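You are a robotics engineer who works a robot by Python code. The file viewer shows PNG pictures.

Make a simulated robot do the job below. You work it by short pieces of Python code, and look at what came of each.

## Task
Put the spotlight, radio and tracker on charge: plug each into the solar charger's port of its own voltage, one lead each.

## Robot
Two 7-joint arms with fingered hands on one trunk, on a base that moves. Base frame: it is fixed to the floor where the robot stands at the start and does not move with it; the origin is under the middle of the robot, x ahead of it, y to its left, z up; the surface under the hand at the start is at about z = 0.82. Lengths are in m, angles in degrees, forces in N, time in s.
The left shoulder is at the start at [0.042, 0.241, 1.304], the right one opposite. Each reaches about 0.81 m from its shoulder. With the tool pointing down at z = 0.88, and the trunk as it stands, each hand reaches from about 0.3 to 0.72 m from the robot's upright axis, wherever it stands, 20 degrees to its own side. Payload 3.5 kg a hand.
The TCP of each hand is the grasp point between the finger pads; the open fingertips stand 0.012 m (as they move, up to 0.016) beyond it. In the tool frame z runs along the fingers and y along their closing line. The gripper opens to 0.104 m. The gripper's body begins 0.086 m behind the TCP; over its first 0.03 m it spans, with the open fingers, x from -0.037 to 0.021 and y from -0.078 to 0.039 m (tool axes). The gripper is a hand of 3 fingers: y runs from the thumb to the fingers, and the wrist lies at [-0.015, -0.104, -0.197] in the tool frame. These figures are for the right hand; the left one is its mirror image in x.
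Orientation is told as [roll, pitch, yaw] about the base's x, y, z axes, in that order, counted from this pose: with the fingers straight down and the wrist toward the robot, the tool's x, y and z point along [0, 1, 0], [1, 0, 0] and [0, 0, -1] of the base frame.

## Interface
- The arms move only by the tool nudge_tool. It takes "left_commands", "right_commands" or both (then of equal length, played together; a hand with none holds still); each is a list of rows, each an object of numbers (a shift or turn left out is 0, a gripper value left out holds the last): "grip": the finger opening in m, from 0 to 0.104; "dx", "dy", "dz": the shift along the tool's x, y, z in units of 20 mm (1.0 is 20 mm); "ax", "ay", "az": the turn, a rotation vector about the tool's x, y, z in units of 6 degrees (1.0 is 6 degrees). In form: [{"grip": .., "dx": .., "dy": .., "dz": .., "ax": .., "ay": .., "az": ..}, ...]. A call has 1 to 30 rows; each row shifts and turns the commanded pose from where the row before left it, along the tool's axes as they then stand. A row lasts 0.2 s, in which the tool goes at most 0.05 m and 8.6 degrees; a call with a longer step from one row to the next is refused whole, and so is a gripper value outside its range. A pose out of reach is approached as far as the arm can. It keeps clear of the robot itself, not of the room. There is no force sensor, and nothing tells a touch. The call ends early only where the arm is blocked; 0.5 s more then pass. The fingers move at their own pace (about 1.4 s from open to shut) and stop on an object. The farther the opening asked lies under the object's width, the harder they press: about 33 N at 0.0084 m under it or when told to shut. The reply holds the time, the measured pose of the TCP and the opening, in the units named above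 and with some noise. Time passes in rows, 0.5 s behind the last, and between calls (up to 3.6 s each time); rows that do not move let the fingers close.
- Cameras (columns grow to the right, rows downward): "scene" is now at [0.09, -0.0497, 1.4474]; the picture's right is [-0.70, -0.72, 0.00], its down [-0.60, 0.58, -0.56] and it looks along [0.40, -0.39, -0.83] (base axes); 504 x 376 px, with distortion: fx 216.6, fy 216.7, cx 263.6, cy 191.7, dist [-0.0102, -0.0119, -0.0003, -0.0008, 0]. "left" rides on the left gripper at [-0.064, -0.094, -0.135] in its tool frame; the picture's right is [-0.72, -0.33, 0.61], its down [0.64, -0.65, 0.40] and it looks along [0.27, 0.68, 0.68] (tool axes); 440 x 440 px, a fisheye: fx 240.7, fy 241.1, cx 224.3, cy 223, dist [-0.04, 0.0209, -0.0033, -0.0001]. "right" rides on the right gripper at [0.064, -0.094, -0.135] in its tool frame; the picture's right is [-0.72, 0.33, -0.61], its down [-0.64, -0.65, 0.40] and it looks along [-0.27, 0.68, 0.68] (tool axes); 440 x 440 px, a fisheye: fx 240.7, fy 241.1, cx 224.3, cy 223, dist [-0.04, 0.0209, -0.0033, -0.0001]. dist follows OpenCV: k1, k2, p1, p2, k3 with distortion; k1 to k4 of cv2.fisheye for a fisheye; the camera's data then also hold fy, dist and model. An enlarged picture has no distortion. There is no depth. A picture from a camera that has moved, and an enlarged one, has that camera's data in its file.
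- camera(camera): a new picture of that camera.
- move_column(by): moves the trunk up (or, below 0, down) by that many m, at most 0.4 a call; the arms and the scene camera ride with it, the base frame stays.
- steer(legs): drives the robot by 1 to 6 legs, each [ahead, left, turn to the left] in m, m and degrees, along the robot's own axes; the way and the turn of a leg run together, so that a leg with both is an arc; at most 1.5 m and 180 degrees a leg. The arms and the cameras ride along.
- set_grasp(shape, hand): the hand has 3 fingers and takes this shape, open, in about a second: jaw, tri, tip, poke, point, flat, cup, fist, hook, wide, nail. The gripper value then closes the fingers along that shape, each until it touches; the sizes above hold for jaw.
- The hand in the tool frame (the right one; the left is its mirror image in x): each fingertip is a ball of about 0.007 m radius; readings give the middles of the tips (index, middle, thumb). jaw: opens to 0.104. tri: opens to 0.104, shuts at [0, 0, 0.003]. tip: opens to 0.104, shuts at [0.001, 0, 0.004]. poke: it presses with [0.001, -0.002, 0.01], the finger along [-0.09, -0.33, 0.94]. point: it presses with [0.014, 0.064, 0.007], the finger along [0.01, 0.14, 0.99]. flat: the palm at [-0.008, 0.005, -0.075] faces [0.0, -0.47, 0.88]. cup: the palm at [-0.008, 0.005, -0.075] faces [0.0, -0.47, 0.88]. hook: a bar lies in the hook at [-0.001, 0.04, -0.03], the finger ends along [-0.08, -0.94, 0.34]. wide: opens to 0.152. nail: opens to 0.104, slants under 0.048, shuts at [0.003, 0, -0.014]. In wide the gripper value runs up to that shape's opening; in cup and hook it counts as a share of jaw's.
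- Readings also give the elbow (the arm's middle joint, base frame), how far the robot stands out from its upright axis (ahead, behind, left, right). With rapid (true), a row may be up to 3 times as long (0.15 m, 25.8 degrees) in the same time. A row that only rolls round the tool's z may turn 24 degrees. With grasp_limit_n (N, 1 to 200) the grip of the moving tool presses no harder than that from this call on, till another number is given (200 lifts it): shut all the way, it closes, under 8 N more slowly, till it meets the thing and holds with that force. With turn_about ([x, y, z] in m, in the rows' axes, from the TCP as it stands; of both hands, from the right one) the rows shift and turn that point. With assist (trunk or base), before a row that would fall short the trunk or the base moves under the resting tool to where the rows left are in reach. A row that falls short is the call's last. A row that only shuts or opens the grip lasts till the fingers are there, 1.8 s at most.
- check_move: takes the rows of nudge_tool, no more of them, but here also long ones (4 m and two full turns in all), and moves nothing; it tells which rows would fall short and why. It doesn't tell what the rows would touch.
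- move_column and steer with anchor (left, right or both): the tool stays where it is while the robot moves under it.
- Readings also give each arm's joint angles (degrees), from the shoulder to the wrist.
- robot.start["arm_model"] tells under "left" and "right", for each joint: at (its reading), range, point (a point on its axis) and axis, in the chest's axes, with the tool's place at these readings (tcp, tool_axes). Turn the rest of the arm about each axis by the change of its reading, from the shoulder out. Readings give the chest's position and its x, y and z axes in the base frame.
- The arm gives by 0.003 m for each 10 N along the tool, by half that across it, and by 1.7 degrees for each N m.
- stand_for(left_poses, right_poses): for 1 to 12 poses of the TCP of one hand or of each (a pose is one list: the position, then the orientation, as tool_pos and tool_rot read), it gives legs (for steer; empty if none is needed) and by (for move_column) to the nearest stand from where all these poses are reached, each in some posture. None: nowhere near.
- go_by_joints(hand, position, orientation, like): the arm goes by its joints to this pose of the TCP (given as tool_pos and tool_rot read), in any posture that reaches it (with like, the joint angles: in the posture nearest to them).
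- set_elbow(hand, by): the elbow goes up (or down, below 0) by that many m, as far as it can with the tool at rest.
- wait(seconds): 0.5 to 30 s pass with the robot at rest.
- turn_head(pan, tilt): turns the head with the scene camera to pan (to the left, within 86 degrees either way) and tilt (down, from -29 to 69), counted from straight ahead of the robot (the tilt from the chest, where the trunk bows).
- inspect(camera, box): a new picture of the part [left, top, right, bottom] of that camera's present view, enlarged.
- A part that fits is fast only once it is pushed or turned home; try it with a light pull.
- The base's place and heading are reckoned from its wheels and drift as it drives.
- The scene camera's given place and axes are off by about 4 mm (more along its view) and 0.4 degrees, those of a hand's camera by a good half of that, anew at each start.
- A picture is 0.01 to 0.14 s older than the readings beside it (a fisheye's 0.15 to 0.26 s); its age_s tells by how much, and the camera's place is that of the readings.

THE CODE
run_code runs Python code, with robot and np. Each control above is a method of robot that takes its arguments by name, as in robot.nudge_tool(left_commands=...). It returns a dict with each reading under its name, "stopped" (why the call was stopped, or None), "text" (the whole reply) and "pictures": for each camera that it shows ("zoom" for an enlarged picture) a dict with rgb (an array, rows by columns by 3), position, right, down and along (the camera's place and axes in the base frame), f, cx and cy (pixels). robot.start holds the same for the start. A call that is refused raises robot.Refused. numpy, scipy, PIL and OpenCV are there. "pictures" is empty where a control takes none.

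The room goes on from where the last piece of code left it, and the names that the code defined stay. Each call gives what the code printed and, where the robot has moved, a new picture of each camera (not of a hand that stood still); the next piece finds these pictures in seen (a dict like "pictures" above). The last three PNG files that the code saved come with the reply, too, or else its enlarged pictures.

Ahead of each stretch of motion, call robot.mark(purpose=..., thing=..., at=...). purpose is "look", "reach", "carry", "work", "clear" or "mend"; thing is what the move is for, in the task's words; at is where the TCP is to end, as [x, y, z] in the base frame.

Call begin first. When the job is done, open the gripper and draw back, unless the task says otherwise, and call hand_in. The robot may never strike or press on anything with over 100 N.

Request:
begin()

```text
The code runs in /workdir/runs/start0.
time_s: 0.0
left_tool_pos: [0.465, -0.0815, 1.2804]
left_tool_rot: [0.1, 0.0, 0.1]
left_gripper_width: 0.1036
left_shape: jaw
left_fingertips: [[-0.0057, 0.0576, 0.0032], [0.011, 0.0594, 0.0042], [0.0003, -0.0592, 0.0021]]
left_joint angles: [96.3, -8.7, -58.1, 81.8, 46.6, -115.2, 70.3]
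left_elbow: [0.334, 0.1678, 1.3332]
right_tool_pos: [0.3366, -0.4566, 1.1407]
right_tool_rot: [0.0, -0.1, 0.0]
right_gripper_width: 0.1037
right_shape: jaw
right_fingertips: [[0.0064, 0.0578, 0.0023], [-0.011, 0.0594, 0.0039], [0.0001, -0.0591, 0.0017]]
right_joint angles: [6.4, 146.6, -43.4, 129.3, 35.0, 5.5, 92.6]
right_elbow: [0.0514, -0.4239, 1.5463]
trunk travel left (down, up): [-0.399, 0.355]
robot x, y, heading: [0.002, 0.0008, 0.0]
stands out: [0.541, 0.24, 0.301, 0.518]
chest position: [0.0231, 0.0007, 1.3052]
chest axes: [[0.9981, 0.0, -0.0619], [0.0, 1.0, 0.0], [0.0619, 0.0, 0.9981]]
head pan, tilt: [-44.1, 56.3]
at 0 s; pictures: scene, right, left
```

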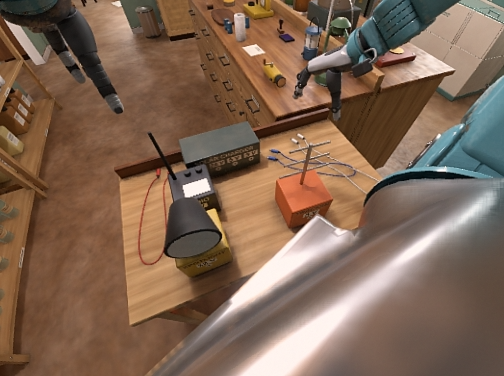

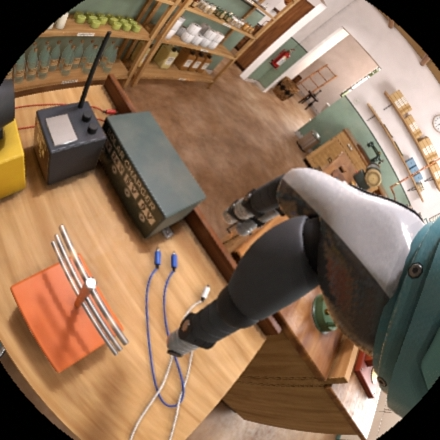

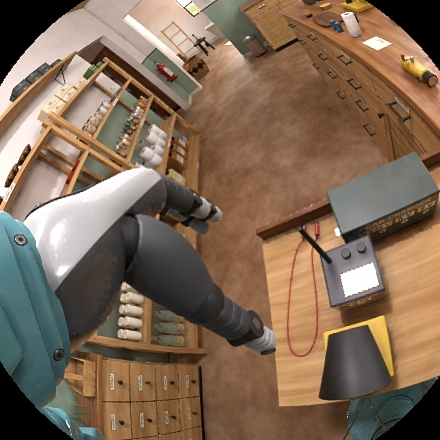

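```python
from PIL import Image
print(robot.start.keys())
print(robot.start['arm_model'])
for k,v in robot.start['pictures'].items(): print(k,{a:b for a,b in v.items() if a!='rgb'})
r=robot.inspect(camera='scene',box=[110,110,400,330])
print(r['text'])
print({a:b for a,b in r['pictures']['zoom'].items() if a!='rgb'}, r['pictures']['zoom']['rgb'].shape)
r=robot.inspect(camera='scene',box=[175,115,275,190])
r=robot.inspect(camera='scene',box=[260,120,390,230])
```

```text
dict_keys(['stopped', 'text', 'time_s', 'left_tool_pos', 'left_tool_rot', 'left_gripper_width', 'left_shape', 'left_fingertips', 'left_joint angles', 'left_elbow', 'right_tool_pos', 'right_tool_rot', 'right_gripper_width', 'right_shape', 'right_fingertips', 'right_joint angles', 'right_elbow', 'trunk travel left (down, up)', 'robot x, y, heading', 'stands out', 'chest position', 'chest axes', 'head pan, tilt', 'pictures', 'arm_model'])
{'left': {'at': [96.31, -8.68, -58.12, 81.84, 46.56, -115.17, 70.3], 'range': [[-66.0, 170.0], [-23.0, 147.0], [-147.0, 147.0], [2.0, 144.0], [-164.0, 164.0], [-115.0, 115.0], [-172.0, 172.0]], 'point': [[0.02, 0.1735, 0.0], [0.02, 0.2405, 0.0], [0.1089, 0.2269, 0.0098], [0.311, 0.1709, 0.0474], [0.3358, 0.0941, 0.0949], [0.3274, -0.0673, 0.1935], [0.3632, -0.0672, 0.1517]], 'axis': [[0.0, -1.0, 0.0], [-0.1099, 0.0, 0.9939], [-0.9826, 0.1509, -0.1087], [0.0141, -0.5221, -0.8528], [0.0441, 0.8523, -0.5211], [-0.7157, -0.337, -0.6118], [-0.6496, -0.0005, 0.7603]], 'slides': [False, False, False, False, False, False, False], 'tcp': [0.4438, -0.0823, 0.0031], 'tool_axes': [[-0.0003, 1.0, 0.0004], [0.9981, 0.0003, 0.0613], [0.0613, 0.0005, -0.9981]]}, 'right': {'at': [6.37, 146.57, -43.37, 129.28, 34.97, 5.45, 92.56], 'range': [[-66.0, 170.0], [-23.0, 147.0], [-147.0, 147.0], [2.0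, 144.0], [-164.0, 164.0], [-115.0, 115.0], [-172.0, 172.0]], 'point': [[0.02, -0.1735, 0.0], [0.02, -0.2405, 0.0], [0.0116, -0.2904, 0.075], [0.014, -0.4232, 0.2417], [0.0838, -0.4543, 0.1876], [0.2069, -0.4722, 0.0449], [0.2427, -0.4722, 0.0031]], 'axis': [[0.0, -1.0, 0.0], [-0.9938, 0.0, -0.111], [-0.0926, -0.5509, 0.8294], [0.638, 0.6067, 0.4743], [0.6504, -0.0948, -0.7537], [0.7591, 0.0448, 0.6494], [0.6501, 0.0001, -0.7599]], 'slides': [False, False, False, False, False, False, False], 'tcp': [0.3234, -0.4571, -0.1455], 'tool_axes': [[-0.0001, 1.0, 0.0], [0.9981, 0.0001, 0.0619], [0.0619, 0.0001, -0.9981]]}}
scene {'position': array([ 0.09  , -0.0497,  1.4474]), 'right': array([-0.6964, -0.7177,  0.    ]), 'down': array([-0.597 ,  0.5793, -0.555 ]), 'along': array([ 0.3983, -0.3865, -0.8319]), 'f': 216.6, 'cx': 263.6, 'cy': 191.7, 'fy': 216.7, 'dist': array([-0.0102, -0.0119, -0.0003, -0.0008,  0.    ]), 'model': 'radial', 'age_s': 0.128}
right {'position': array([ 0.2411, -0.3925,  1.2755]), 'right': array([ 0.3277, -0.7174,  0.6147]), 'down': array([-0.6512, -0.6429, -0.4031]), 'along': array([ 0.6844, -0.2683, -0.678 ]), 'f': 240.7, 'cx': 224.3, 'cy': 223.0, 'fy': 241.1, 'dist': array([-0.04  ,  0.0209, -0.0033, -0.0001]), 'model': 'fisheye', 'age_s': 0.209}
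left {'position': array([ 0.3695, -0.1468,  1.4158]), 'right': array([-0.3257, -0.7184, -0.6147]), 'down': array([-0.6536,  0.6408, -0.4026]), 'along': array([ 0.6831,  0.2706, -0.6783]), 'f': 240.7, 'cx': 224.3, 'cy': 223.0, 'fy': 241.1, 'dist': array([-0.04  ,  0.0209, -0.0033, -0.0001]), 'model': 'fisheye', 'age_s': 0.239}
1.68 times; it has an f, cx and cy of its own
{'position': array([ 0.09  , -0.0497,  1.4474]), 'right': array([-0.6964, -0.7177,  0.    ]), 'down': array([-0.597 ,  0.5793, -0.555 ]), 'along': array([ 0.3983, -0.3865, -0.8319]), 'f': 364.7, 'cx': 266.5, 'cy': 138.8, 'age_s': 0.128} (376, 504, 3)
at 0 s; pictures: 002_zoom.png, 003_zoom.png, 004_zoom.png
```

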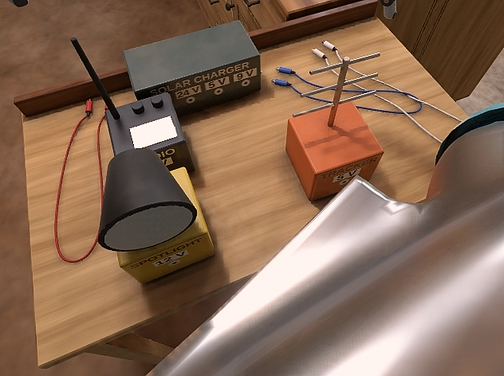

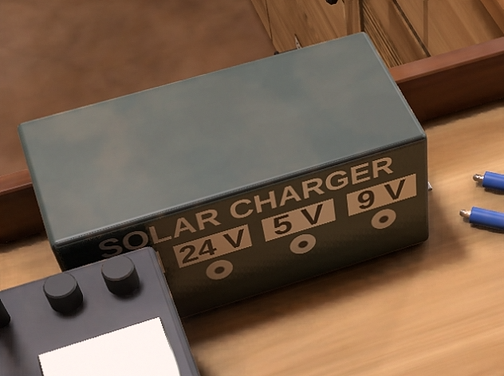

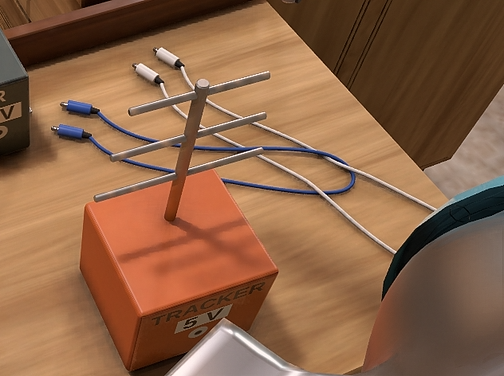

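```python
Z={}
def zoom(cam,box,name=None):
    r=robot.inspect(camera=cam,box=box)
    p=r['pictures']['zoom']
    if name: Z[name]=p
    return p
zoom('scene',[160,225,245,289],'s_spot')
zoom('scene',[160,160,244,223],'s_radio')
zoom('scene',[130,155,200,210],'s_red')
```

```text
at 0 s; pictures: 005_zoom.png, 006_zoom.png, 007_zoom.png
```

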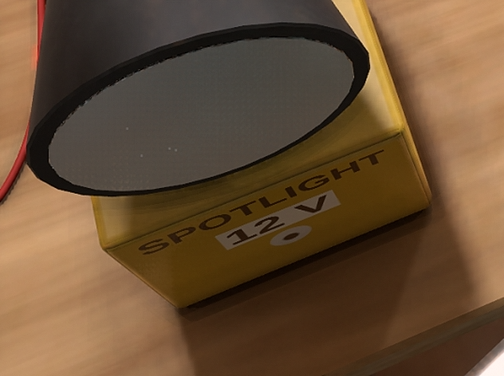

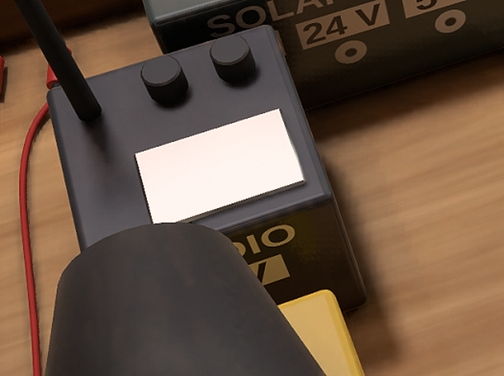

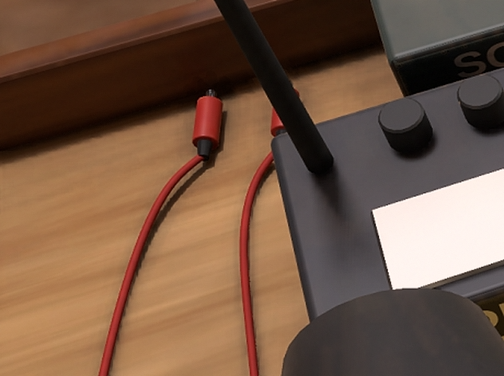

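```python
zoom('right',[0,70,220,290],'r_a')
zoom('left',[270,140,440,310],'l_a')
zoom('right',[110,220,260,370],'r_b')
```

```text
at 0 s; pictures: 008_zoom.png, 009_zoom.png, 010_zoom.png
```

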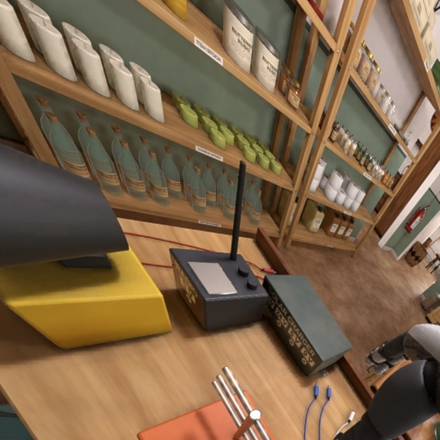

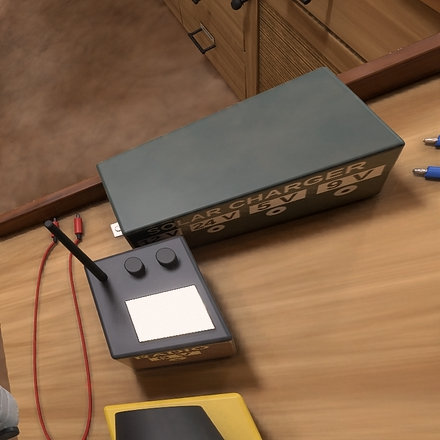

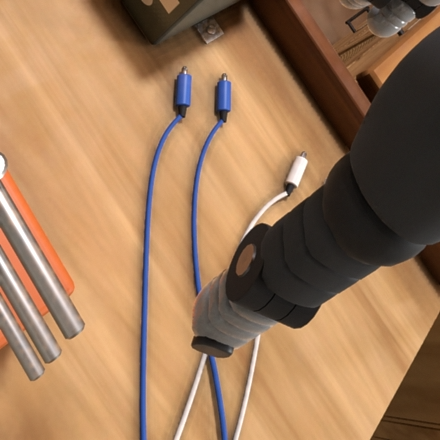

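```python
import cv2
from scipy.spatial.transform import Rotation as Rot
np.set_printoptions(precision=4,suppress=True,linewidth=150)
def ray(p,u,v):
    f=p['f']; fy=p.get('fy',f)
    x=(u-p['cx'])/f; y=(v-p['cy'])/fy
    m=p.get('model')
    if m=='fisheye':
        td=np.hypot(x,y); k=p['dist']; t=td
        for _ in range(30):
            t=td/(1+k[0]*t**2+k[1]*t**4+k[2]*t**6+k[3]*t**8)
        s=np.sin(t)/max(td,1e-9); d=np.array([x*s,y*s,np.cos(t)])
    elif m=='radial':
        q=cv2.undistortPoints(np.array([[[x,y]]],float),np.eye(3),np.array(p['dist']))[0,0]; d=np.array([q[0],q[1],1])
    else: d=np.array([x,y,1.])
    w=d[0]*np.array(p['right'])+d[1]*np.array(p['down'])+d[2]*np.array(p['along'])
    return np.array(p['position'],float),w/np.linalg.norm(w)
def proj(p,X):
    X=np.atleast_2d(np.array(X,float))-p['position']
    c=np.stack([X@p['right'],X@p['down'],X@p['along']],1)
    m=p.get('model'); f=p['f']; fy=p.get('fy',f)
    if m=='fisheye':
        r=np.hypot(c[:,0],c[:,1]); t=np.arctan2(r,c[:,2]); k=p['dist']
        td=t*(1+k[0]*t**2+k[1]*t**4+k[2]*t**6+k[3]*t**8); x=c[:,0]/r*td; y=c[:,1]/r*td
    else:
        x=c[:,0]/c[:,2]; y=c[:,1]/c[:,2]
        if m=='radial':
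            k1,k2,p1,p2,k3=p['dist']; r2=x*x+y*y; s=1+k1*r2+k2*r2**2
            x,y=x*s+2*p1*x*y+p2*(r2+2*x*x), y*s+p1*(r2+2*y*y)+2*p2*x*y
    return np.stack([x*f+p['cx'],y*fy+p['cy']],1).squeeze()
def onz(p,u,v,z):
    o,d=ray(p,u,v); return o+d*(z-o[2])/d[2]
def onplane(p,u,v,P0,n):
    o,d=ray(p,u,v); return o+d*((np.array(P0)-o)@n)/(d@n)
def tri(*obs):
    A=np.zeros((3,3));b=np.zeros(3);R=[]
    for p,u,v in obs:
        o,d=ray(p,u,v); M=np.eye(3)-np.outer(d,d); A+=M;b+=M@o;R.append((o,M))
    X=np.linalg.solve(A,b)
    return X,np.array([np.linalg.norm(M@(X-o)) for o,M in R])
def show(p,name,scale=2,grid=True,pts=None,crop=None,gam=1.0):
    im=p['rgb'].copy()
    if gam!=1: im=(255*(im/255.)**gam).astype(np.uint8)
    x0=y0=0
    if crop is not None:
        x0,y0,x1,y1=crop; im=im[y0:y1,x0:x1]
    im=cv2.resize(im,None,fx=scale,fy=scale,interpolation=cv2.INTER_CUBIC)
    T=lambda u,v:(int(round((u-x0+.5)*scale-.5)),int(round((v-y0+.5)*scale-.5)))
    if grid:
        st=50 if scale<=2 else 20 if scale<=5 else 10
        for u in range(0,520,st):
            if u>=x0:
                X=T(u,0)[0]; cv2.line(im,(X,0),(X,8),(255,255,0),1); cv2.putText(im,str(u),(X+2,18),0,0.4,(255,255,0),1)
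            if u>=y0:
                Y=T(0,u)[1]; cv2.line(im,(0,Y),(8,Y),(255,255,0),1); cv2.putText(im,str(u),(10,Y+4),0,0.4,(255,255,0),1)
    if pts is not None:
        for q in np.atleast_2d(proj(p,pts)):
            cv2.drawMarker(im,T(*q),(0,255,0),cv2.MARKER_CROSS,9,1)
    Image.fromarray(im).save(name+'.png')
S0=robot.start['pictures']
a=zoom('scene',[165,110,277,194],'s_ch'); show(a,'a',2,gam=0.7)
a=zoom('left',[315,145,440,270],'l_ch'); show(a,'b',2,gam=0.7)
a=zoom('right',[75,100,225,250],'r_ch'); show(a,'c',2,gam=0.7)
```

```text
at 0 s; pictures: a.png, b.png, c.png
```

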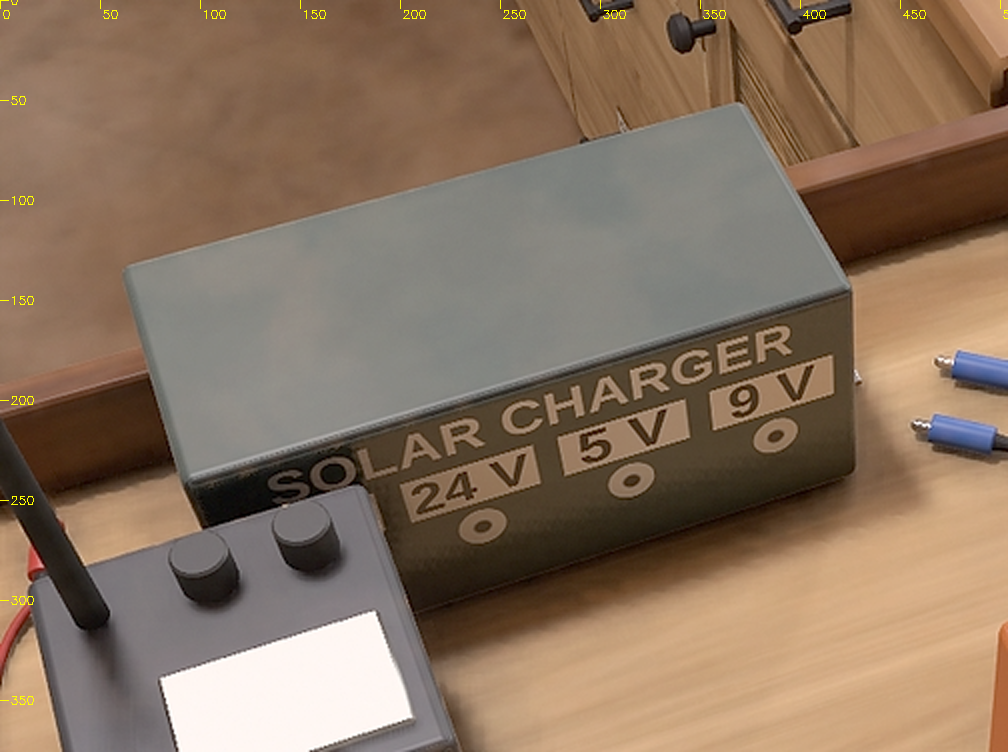

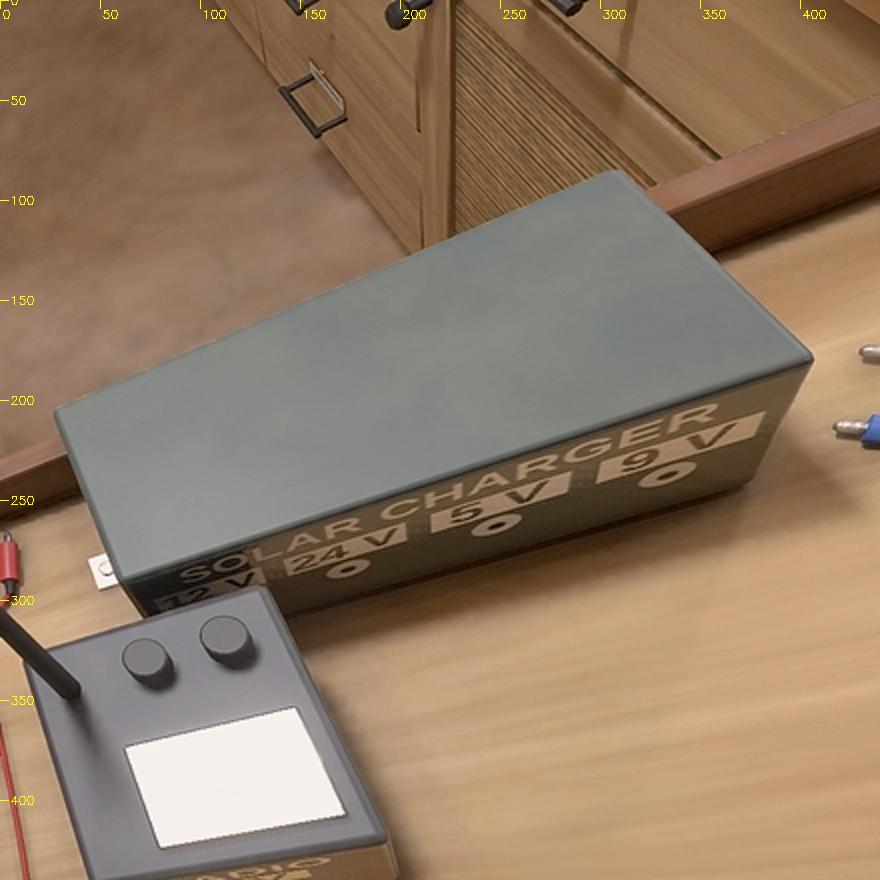

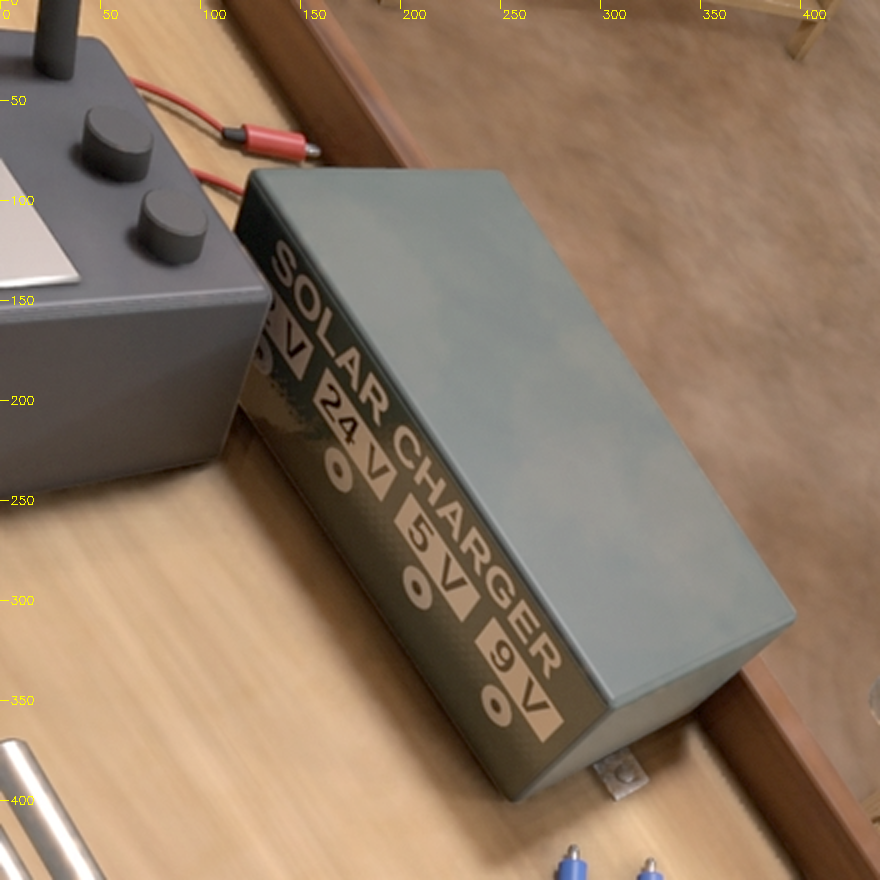

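```python
s,l,r_=Z['s_ch'],Z['l_ch'],Z['r_ch']
def T3(name,*obs):
    X,e=tri(*[(p,u/2-.25,v/2-.25) for p,u,v in obs]); print(name,X,e*1000); return X
cFL=T3('top front left',(s,186,479),(l,123,581),(r_,251,169))
cFR=T3('top front right',(s,851,289),(l,812,359),(r_,613,705))
cBR=T3('top back right',(s,740,102),(l,617,170),(r_,796,616))
cBL=T3('top back left',(s,123,268),(l,55,413),(r_,503,171))
cFRb=T3('bot front right',(s,855,472),(l,749,484),(r_,513,802))
p24=T3('24',(s,483,526),(l,348,569),(r_,338,469))
p5=T3('5',(s,632,480),(l,496,525),(r_,417,588))
p9=T3('9',(s,775,435),(l,668,475),(r_,496,706))
rBR=T3('radio top back right',(s,365,486),(l,263,586),(r_,270,293))
T3('radio top BL',(s,25,583),(l,22,660),(r_,103,37))
T3('knob r',(s,301,526),(l,225,636),(r_,170,208))
T3('blue1 tip',(s,912,426),(l,834,428),(r_,573,846))
a=zoom('left',[320,240,410,330],'l_ra'); show(a,'a',2,gam=0.7)
a=zoom('right',[0,90,130,220],'r_ra'); show(a,'b',2,gam=0.7)
a=zoom('left',[300,290,430,420],'l_sp'); show(a,'c',2,gam=0.7)
```

```text
top front left [ 0.5918 -0.1864  0.928 ] [3.2383 2.5697 1.0387]
top front right [ 0.503  -0.4259  0.9233] [4.722  1.6959 3.1586]
top back right [ 0.6142 -0.4681  0.9244] [4.3998 2.1015 2.4276]
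top back left [ 0.7035 -0.2285  0.9269] [4.18   2.8939 2.2685]
bot front right [ 0.5032 -0.4263  0.8151] [4.1957 1.886  3.1878]
24 [ 0.5566 -0.2755  0.8591] [4.0224 2.312  1.8721]
5 [ 0.5352 -0.3339  0.8576] [3.9974 2.1802 2.0241]
9 [ 0.5131 -0.3923  0.857 ] [3.5818 1.6599 2.1092]
radio top back right [ 0.5485 -0.2304  0.9265] [4.9041 3.0585 2.1081]
radio top BL [ 0.5909 -0.1212  0.9271] [3.3167 2.5985 1.3822]
knob r [ 0.533  -0.199   0.9441] [4.0748 2.7682 1.8899]
blue1 tip [ 0.503  -0.4614  0.8185] [3.8459 1.1338 2.7755]
at 0 s; pictures: a.png, b.png, c.png
```

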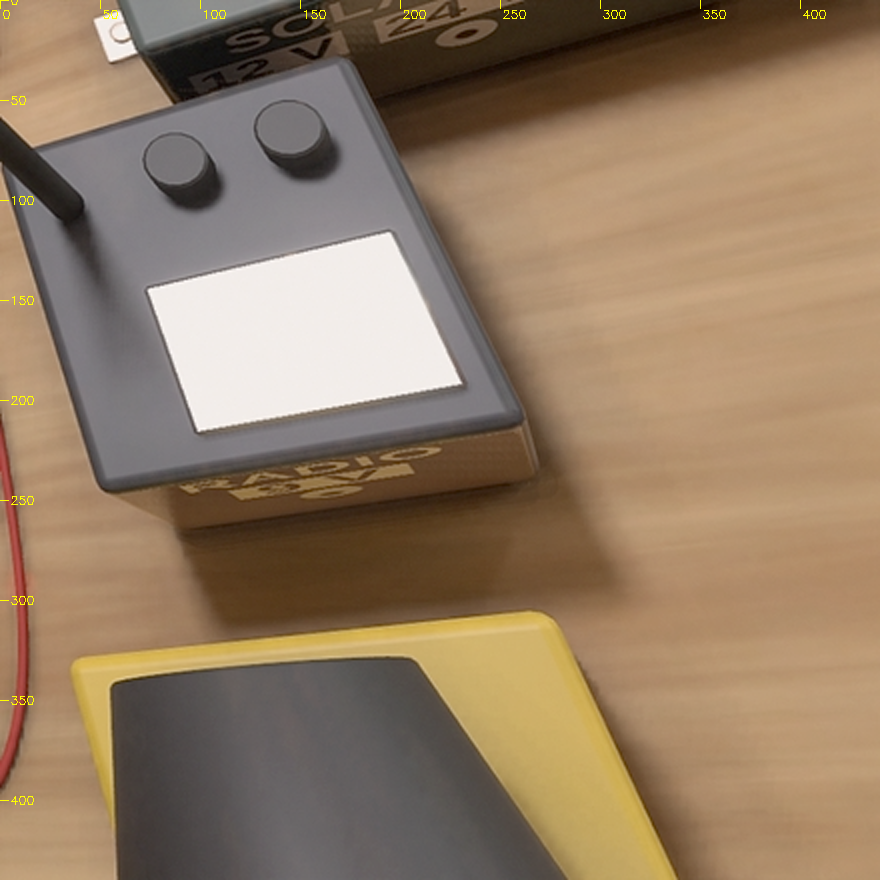

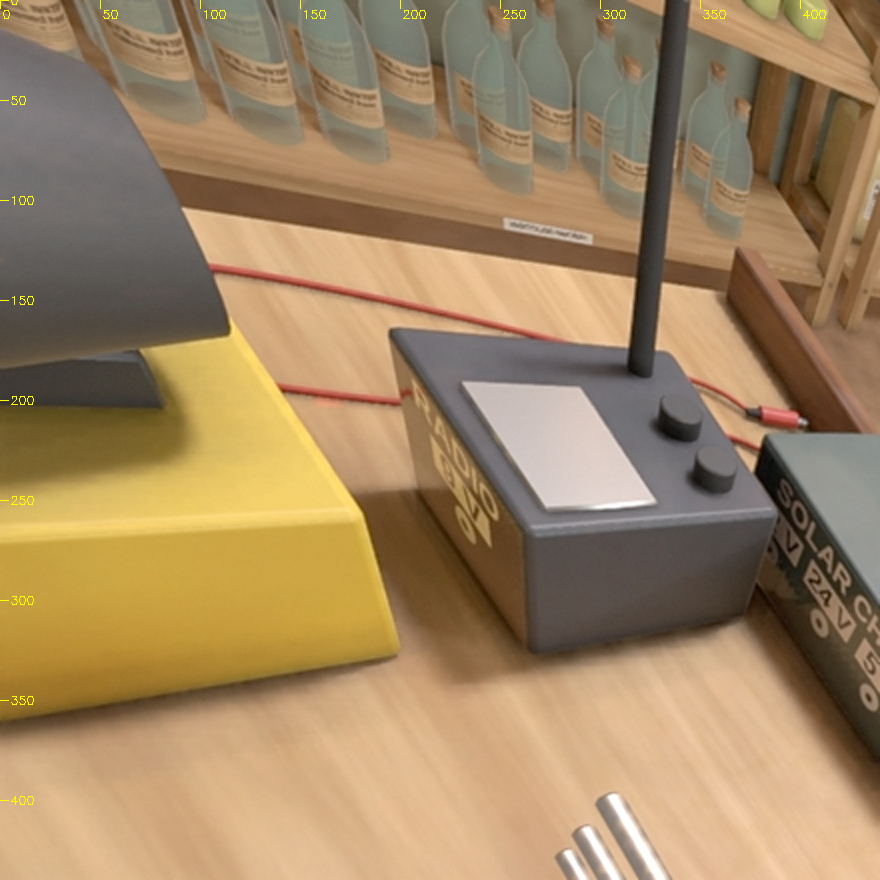

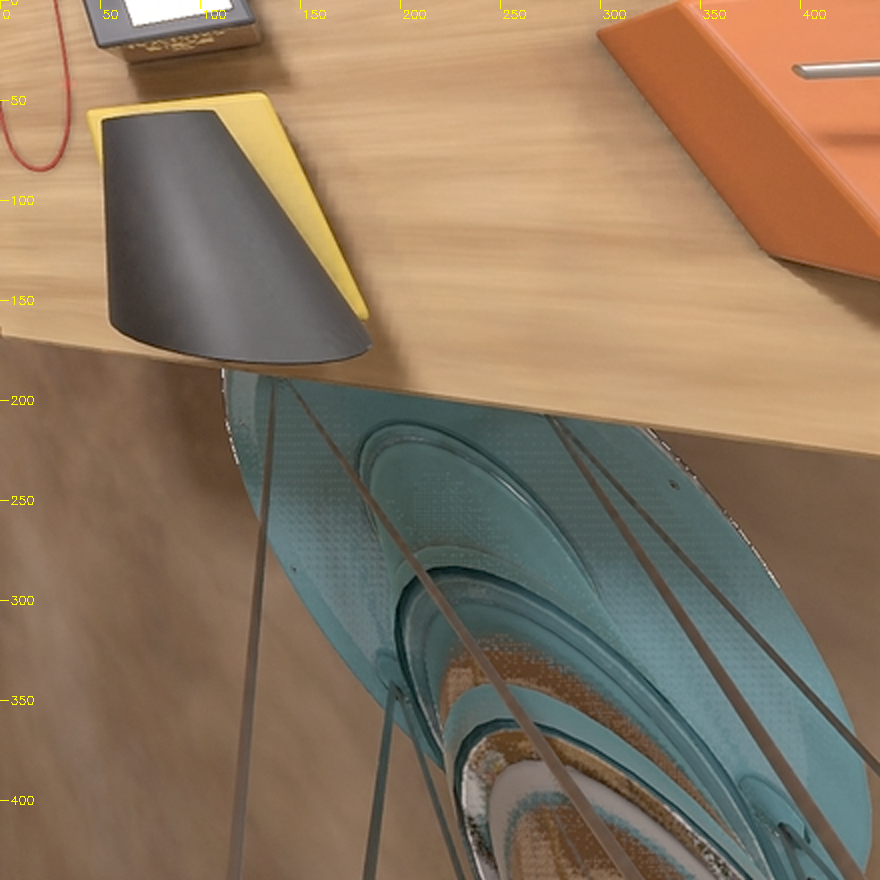

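```python
lr,rr=Z['l_ra'],Z['r_ra']
rFL=T3('radio top FL',(lr,102,490),(rr,390,329))
rFR=T3('radio top FR',(lr,525,420),(rr,528,534))
rFRb=T3('radio bot FR',(lr,538,472),(rr,534,653))
rP=T3('radio port',(lr,328,493),(rr,465,523))
yBL=T3('spot top BL',(lr,73,660),(rr,232,323))
yBR=T3('spot top BR',(lr,550,614),(rr,361,511))
def rect(p,O,ex,ey,w,h,res=0.0005):
    xs=np.arange(0,w,res); ys=np.arange(0,h,res)
    G=np.array(O)+xs[None,:,None]*np.array(ex)+ys[:,None,None]*np.array(ey)
    q=proj(p,G.reshape(-1,3)).reshape(len(ys),len(xs),2).astype(np.float32)
    return cv2.remap(p['rgb'],q[...,0],q[...,1],cv2.INTER_CUBIC)
a=zoom('right',[40,140,100,200],'r_lab'); b=zoom('left',[335,275,395,335],'l_lab')
ex=(rFR-rFL);ex[2]=0;ex/=np.linalg.norm(ex)
Image.fromarray(np.hstack([rect(p,rFL,ex,[0,0,-1],.12,.11,.0003) for p in (a,b)])).save('a.png')
a=zoom('scene',[100,100,400,330],'s_all')
Image.fromarray(np.hstack([rect(p,[.85,.15,.815],[0,-1,0],[-1,0,0],.95,.85,.0014) for p in (a,S0['right'])])).save('b.png')
a=zoom('scene',[255,125,365,235],'s_tr'); show(a,'c',2)
```

```text
radio top FL [ 0.4807 -0.0766  0.9241] [0.272 0.272]
radio top FR [ 0.4383 -0.1869  0.9263] [0.476 0.476]
radio bot FR [ 0.439  -0.1867  0.821 ] [0.0805 0.0805]
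radio port [ 0.4583 -0.13    0.8591] [0.2081 0.2081]
spot top BL [ 0.4508 -0.03    0.8895] [1.4469 1.4469]
spot top BR [ 0.3978 -0.1558  0.9297] [0.2708 0.2708]
at 0 s; pictures: a.png, b.png, c.png
```

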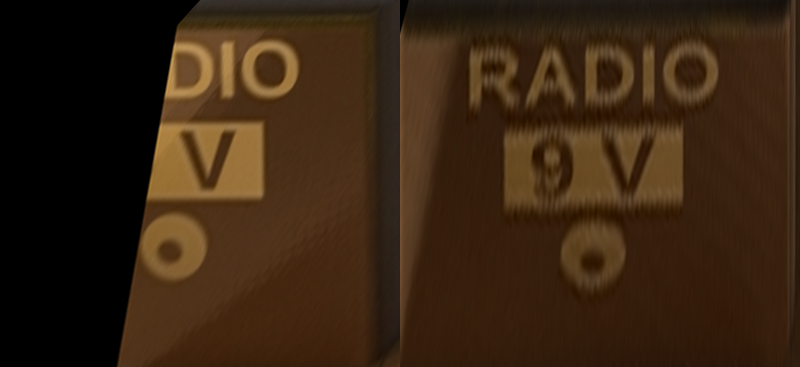

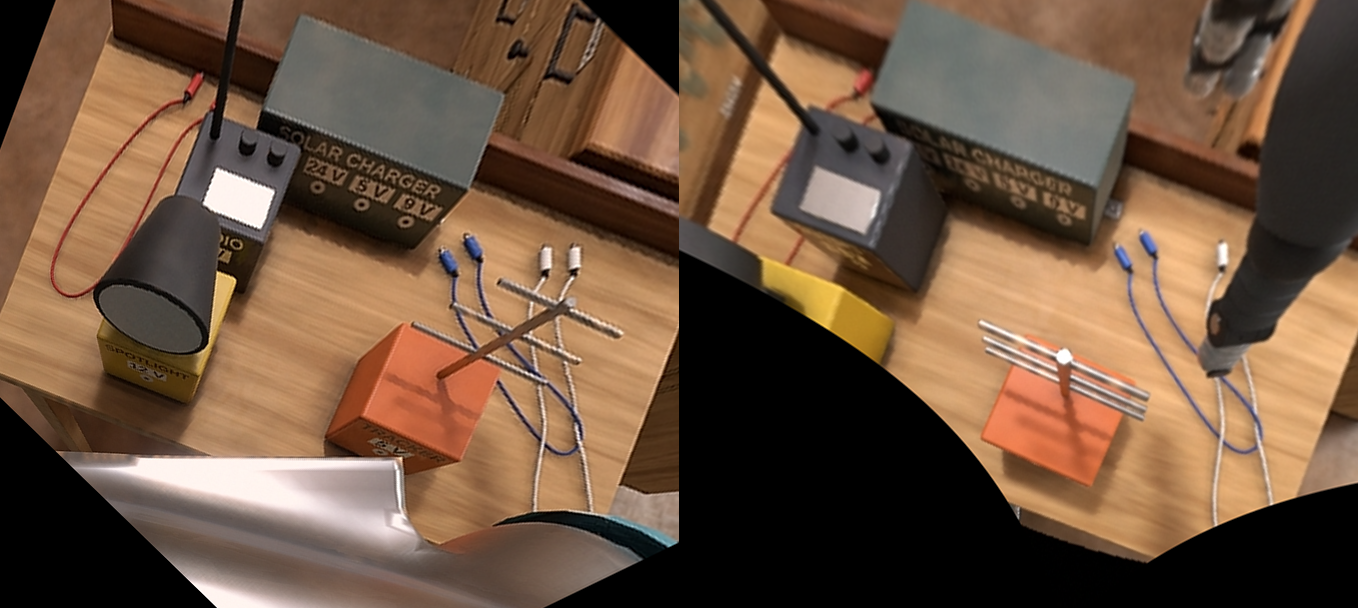

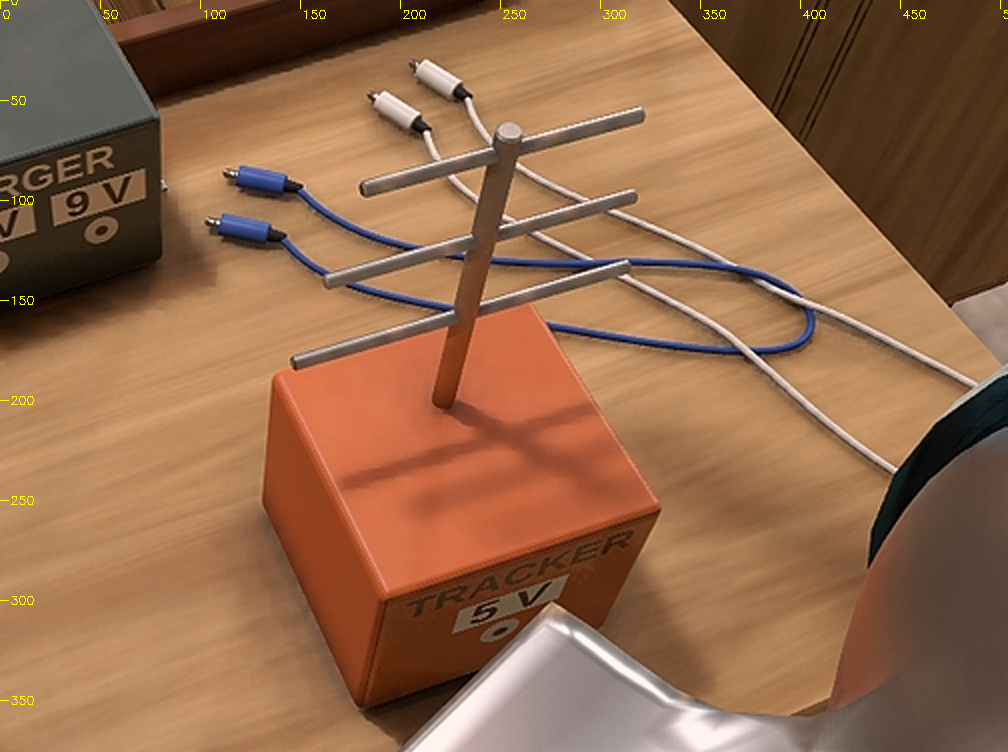

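```python
th=np.radians(-20.4)
U=np.array([np.cos(th),np.sin(th),0]);V=np.array([-np.sin(th),np.cos(th),0]);W=np.array([0,0,1.])
B=np.stack([U,V,W],1)
uv=lambda X:np.array(X)@B
xy=lambda *q:B@np.array(q if len(q)==3 else q[0],float)
def T3(name,*obs,s=2):
    X,e=tri(*[(p,(u+.5)/s-.5,(v+.5)/s-.5) for p,u,v in obs]); print(name,'uvz',uv(X),e*1000); return X
a=zoom('right',[125,330,235,440],'r_x'); show(a,'a',2)
a=zoom('right',[0,215,170,385],'r_tr'); show(a,'b',2)
a=zoom('scene',[115,165,285,335],'s_sp'); show(a,'c',2,gam=.8)
```

```text
at 0 s; pictures: a.png, b.png, c.png
```

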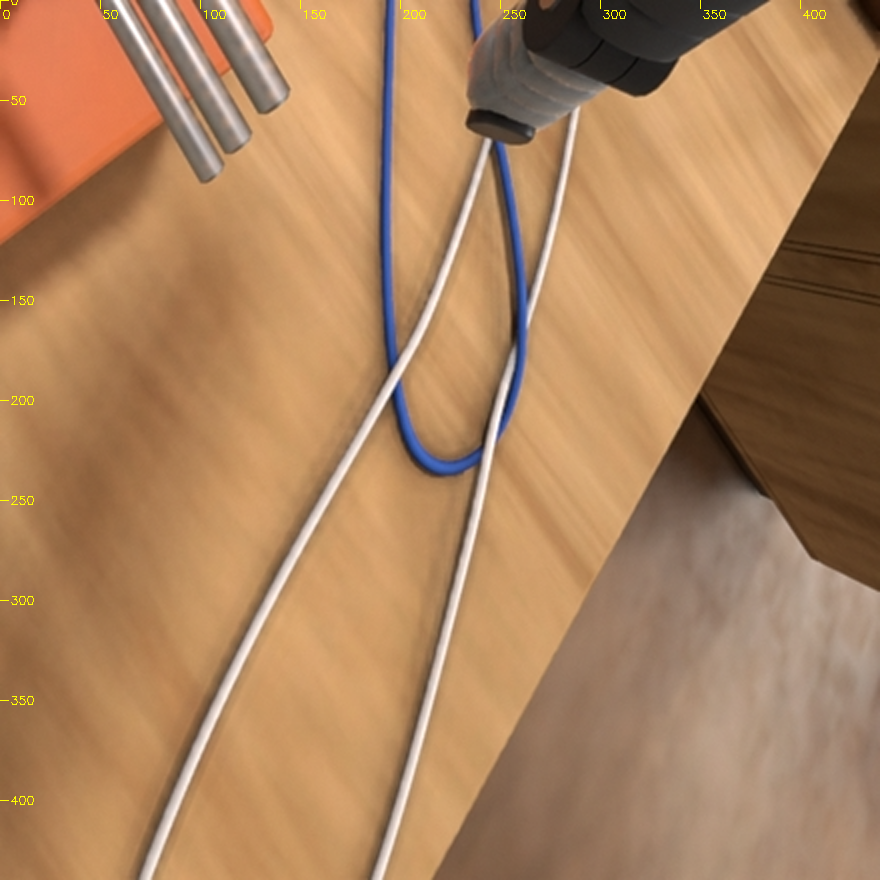

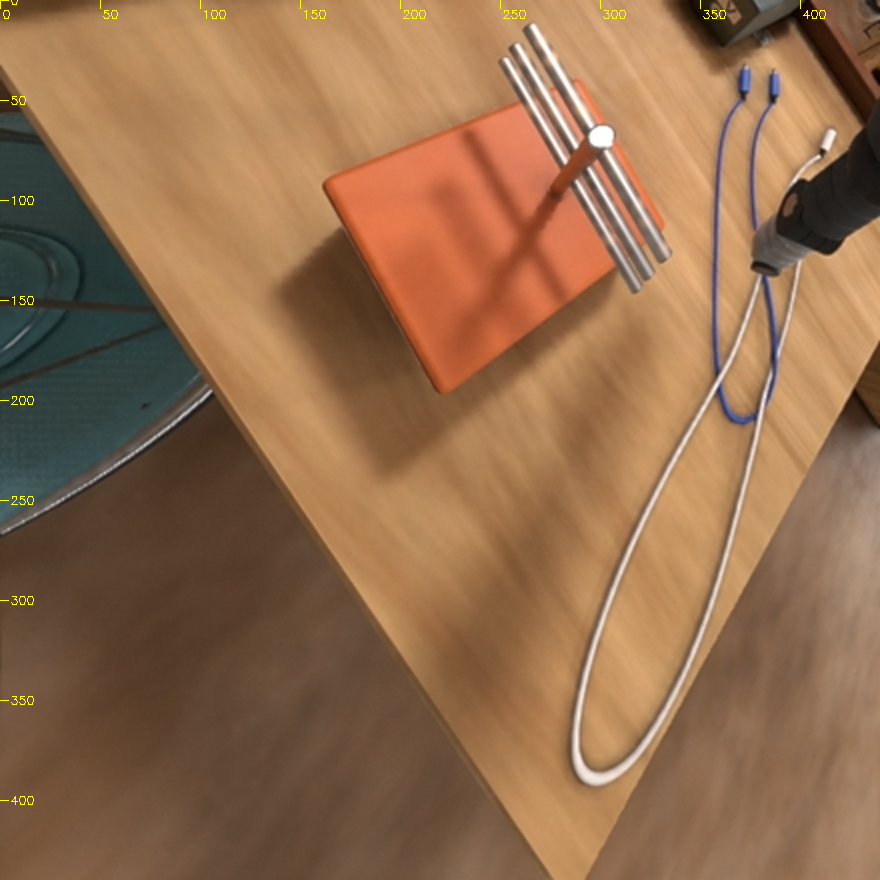

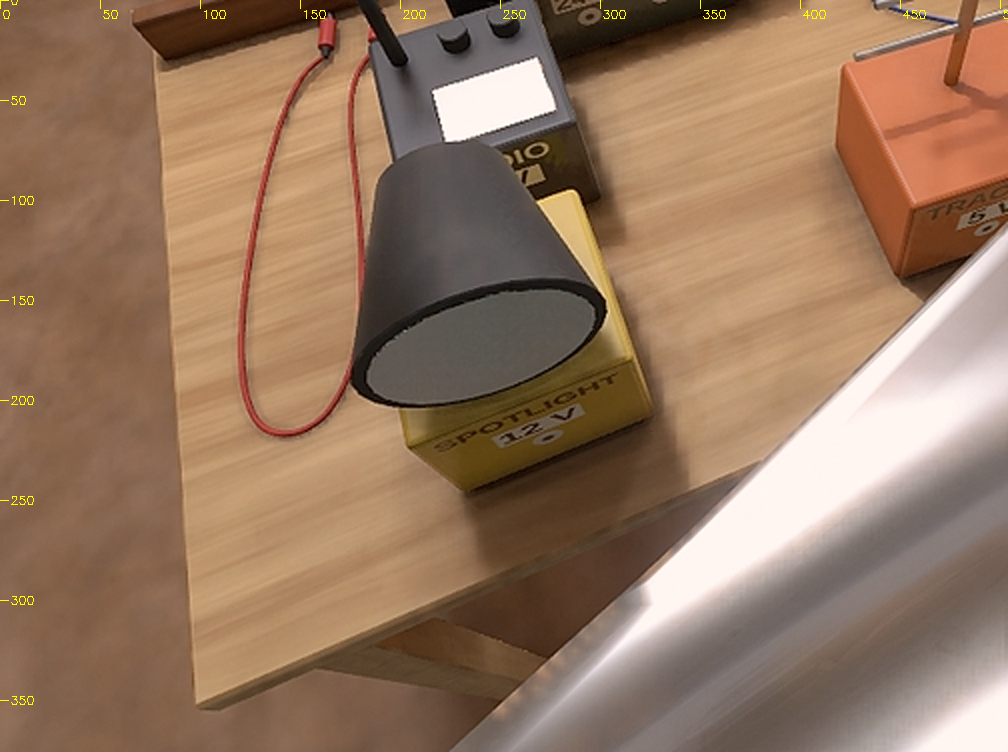

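```python
st,rt,ss=Z['s_tr'],Z['r_tr'],Z['s_sp']
def OZ(name,p,u,v,z,s=2):
    X=onz(p,(u+.5)/s-.5,(v+.5)/s-.5,z); print(name,uv(X)); return X
for n in 'cFL cFR cBR cBL p24 p5 p9 rFL rFR rBR rP yBR'.split(): print(n,uv(globals()[n]))
T3('trk top FL',(st,383,598),(rt,323,183))
T3('trk top FR',(st,661,508),(rt,443,393))
T3('trk top BL',(st,274,375),(rt,580,80))
T3('mast foot',(st,443,402),(rt,556,190))
T3('mast top',(st,509,130),(rt,601,136))
T3('bar top L',(st,363,189),(rt,531,28))
T3('bar top R',(st,642,115),(rt,664,257))
T3('bar low L',(st,294,363),(rt,504,62))
T3('bar low R',(st,628,266),(rt,635,289))
zt=0.818
for n,q in dict(b1tip=(206,221),b1tail=(284,237),b2tip=(224,174),b2tail=(301,188),w1tip=(368,94),w1tail=(427,131),w2tip=(410,63),w2tail=(468,96),trkbotFL=(361,707)).items(): OZ(n,st,*q,zt+.007)
for n,q in dict(tabFL=(197,706),tabBL=(155,60),tabF=(760,460),rail=(165,59),spFLb=(468,491),spFRb=(653,414),redloop=(285,435),redL=(240,350),redR=(362,260),r1tip=(330,15),r1tail=(326,58)).items(): OZ(n,ss,*q,zt)
for n,q in dict(spFL=(406,447),spFR=(635,357),spBR=(578,190)).items(): OZ(n,ss,*q,zt+.11)
for n,q in dict(tabFR=(570,905),tabR=(879,340),tabF=(0,70),wloop=(595,780),bloop=(742,421)).items(): OZ(n,rt,*q,zt)
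a=zoom('scene',[285,0,470,138]); show(a,'a',2,gam=.8)
a=zoom('scene',[10,0,170,120]); show(a,'b',2,gam=.8)
```

```text
cFL [0.6196 0.0316 0.928 ]
cFR [ 0.6199 -0.2239  0.9233]
cBR [ 0.7388 -0.2247  0.9244]
cBL [0.739  0.031  0.9269]
p24 [ 0.6177 -0.0642  0.8591]
p5 [ 0.618  -0.1264  0.8576]
p9 [ 0.6177 -0.1888  0.857 ]
rFL [0.4772 0.0957 0.9241]
rFR [ 0.476  -0.0224  0.9263]
rBR [ 0.5944 -0.0248  0.9265]
rP [0.4748 0.0379 0.8591]
yBR [ 0.4272 -0.0074  0.9297]
trk top FL uvz [ 0.3272 -0.2002  0.9246] [0.2956 0.2956]
trk top FR uvz [ 0.3196 -0.3271  0.9217] [0.9307 0.9307]
trk top BL uvz [ 0.4483 -0.2085  0.9227] [2.0123 2.0123]
mast foot uvz [ 0.4019 -0.2687  0.9261] [0.7811 0.7811]
mast top uvz [ 0.4031 -0.2678  1.0864] [1.8849 1.8849]
bar top L uvz [ 0.4061 -0.2138  1.0776] [1.9443 1.9443]
bar top R uvz [ 0.4001 -0.3233  1.0745] [2.0733 2.0733]
bar low L uvz [ 0.4073 -0.1945  0.9874] [1.3643 1.3643]
bar low R uvz [ 0.3982 -0.3425  0.9853] [1.8224 1.8224]
b1tip [ 0.6244 -0.2574  0.825 ]
b1tail [ 0.5957 -0.2926  0.825 ]
b2tip [ 0.6537 -0.282   0.825 ]
b2tail [ 0.6257 -0.3181  0.825 ]
w1tip [ 0.6794 -0.3897  0.825 ]
w1tail [ 0.6372 -0.4071  0.825 ]
w2tip [ 0.6933 -0.4262  0.825 ]
w2tail [ 0.6534 -0.4444  0.825 ]
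trkbotFL [ 0.3243 -0.2001  0.825 ]
tabFL [0.2534 0.2831 0.818 ]
tabBL [0.7514 0.2764 0.818 ]
tabF [ 0.2492 -0.0613  0.818 ]
rail [0.7491 0.2687 0.818 ]
spFLb [0.3063 0.1158 0.818 ]
spFRb [ 0.305  -0.0077  0.818 ]
redloop [0.3892 0.2175 0.818 ]
redL [0.4611 0.2383 0.818 ]
redR [0.4961 0.1496 0.818 ]
r1tip [0.7424 0.1348 0.818 ]
r1tail [0.6959 0.1452 0.818 ]
spFL [0.3062 0.1182 0.928 ]
spFR [ 0.304  -0.0103  0.928 ]
spBR [ 0.4213 -0.0121  0.928 ]
tabFR [ 0.2445 -0.6112  0.818 ]
tabR [ 0.5767 -0.6144  0.818 ]
tabF [ 0.2493 -0.0421  0.818 ]
wloop [ 0.2725 -0.5849  0.818 ]
bloop [ 0.43   -0.5296  0.818 ]
at 0 s; pictures: a.png, b.png
```

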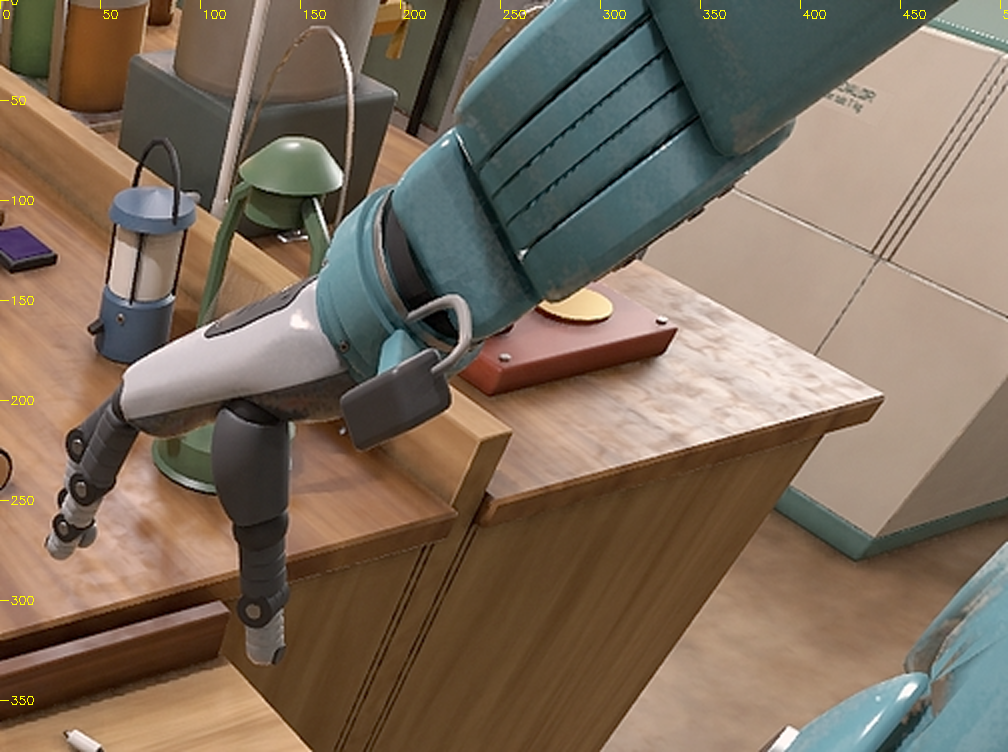

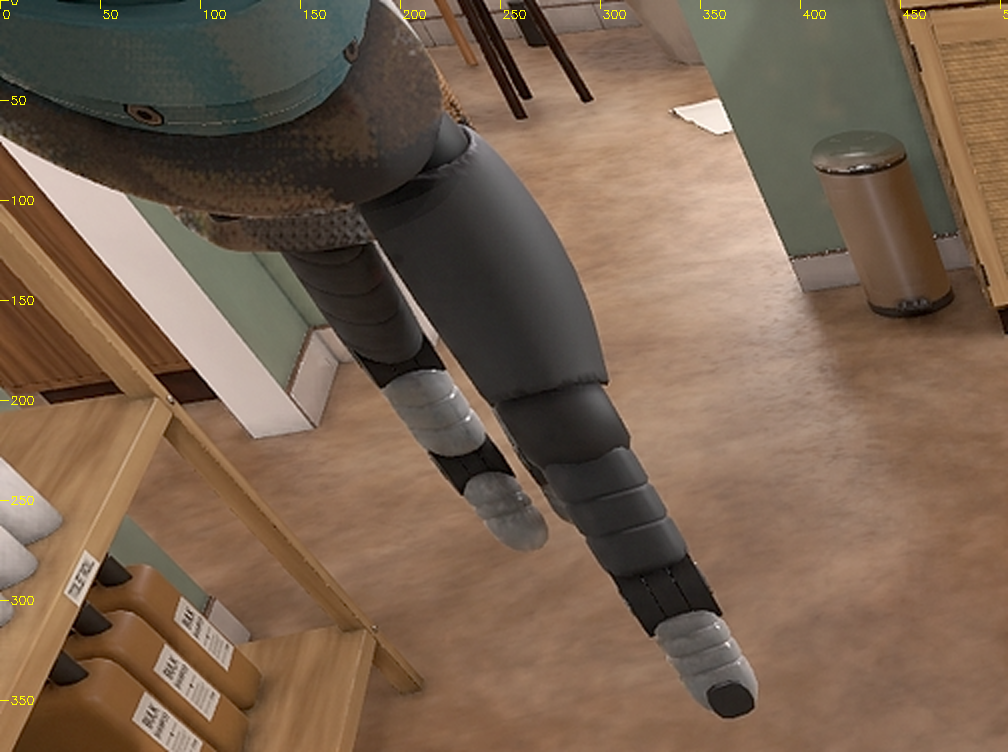

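```python
import time
AM=robot.start['arm_model']
R0=np.array([[0,1,0],[1,0,0],[0,0,-1.]]).T
def rpy2R(r): return Rot.from_euler('xyz',r,degrees=True).as_matrix()@R0
def R2rpy(R): return Rot.from_matrix(R@R0.T).as_euler('xyz',degrees=True)
def rod(a,t):
    K=np.array([[0,-a[2],a[1]],[a[2],0,-a[0]],[-a[1],a[0],0]]); return np.eye(3)+np.sin(t)*K+(1-np.cos(t))*K@K
for h in AM:
    m=AM[h]; m['P']=np.array(m['point']); m['A']=np.array(m['axis']); m['A']/=np.linalg.norm(m['A'],axis=1)[:,None]
    m['q0']=np.array(m['at']); m['lo'],m['hi']=np.array(m['range']).T
    m['Rt']=Rot.from_matrix(np.array(m['tool_axes']).T).as_matrix()
def fk(h,q,ch):
    m=AM[h]; R=ch[1].copy(); t=ch[0].copy(); P=[];A=[]
    for i in range(7):
        P.append(R@m['P'][i]+t); A.append(R@m['A'][i])
        Ri=rod(m['A'][i],np.radians(q[i]-m['q0'][i])); t=t+R@(m['P'][i]-Ri@m['P'][i]); R=R@Ri
    return R@np.array(m['tcp'])+t,R@m['Rt'],np.array(P),np.array(A)
def chest(r): return (np.array(r['chest position']),np.array(r['chest axes']).T)
S=robot.start
for h in AM:
    p,R,P,A=fk(h,S[h+'_joint angles'],chest(S)); print(h,p,S[h+'_tool_pos'],R2rpy(R),P[3],S[h+'_elbow'],'wrist in tool',R.T@(P[5]-p),R.T@(P[6]-p),np.linalg.norm(P[3]-P[1]),np.linalg.norm(P[5]-P[3]))
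a=zoom('left',[282,205,355,278],'l_red'); show(a,'a',2)
a=zoom('right',[135,228,208,301],'r_blue'); show(a,'b',2)
a=zoom('scene',[262,130,346,193],'s_pl'); show(a,'c',2)
```

```text
left [ 0.4661 -0.0816  1.2807] [0.465, -0.0815, 1.2804] [0.0321 0.1124 0.0257] [0.3364 0.1715 1.3332] [0.334, 0.1678, 1.3332] wrist in tool [ 0.0151 -0.1045 -0.1972] [ 0.0152 -0.0713 -0.1533] 0.30294385795938067 0.279918147589281
right [ 0.3367 -0.4562  1.1401] [0.3366, -0.4566, 1.1407] [ 0.0697 -0.0019 -0.0378] [ 0.0519 -0.4224  1.5457] [0.0514, -0.4239, 1.5463] wrist in tool [-0.0151 -0.1045 -0.1973] [-0.0151 -0.0714 -0.1533] 0.30304495099704215 0.279900561499447
at 0 s; pictures: a.png, b.png, c.png
```

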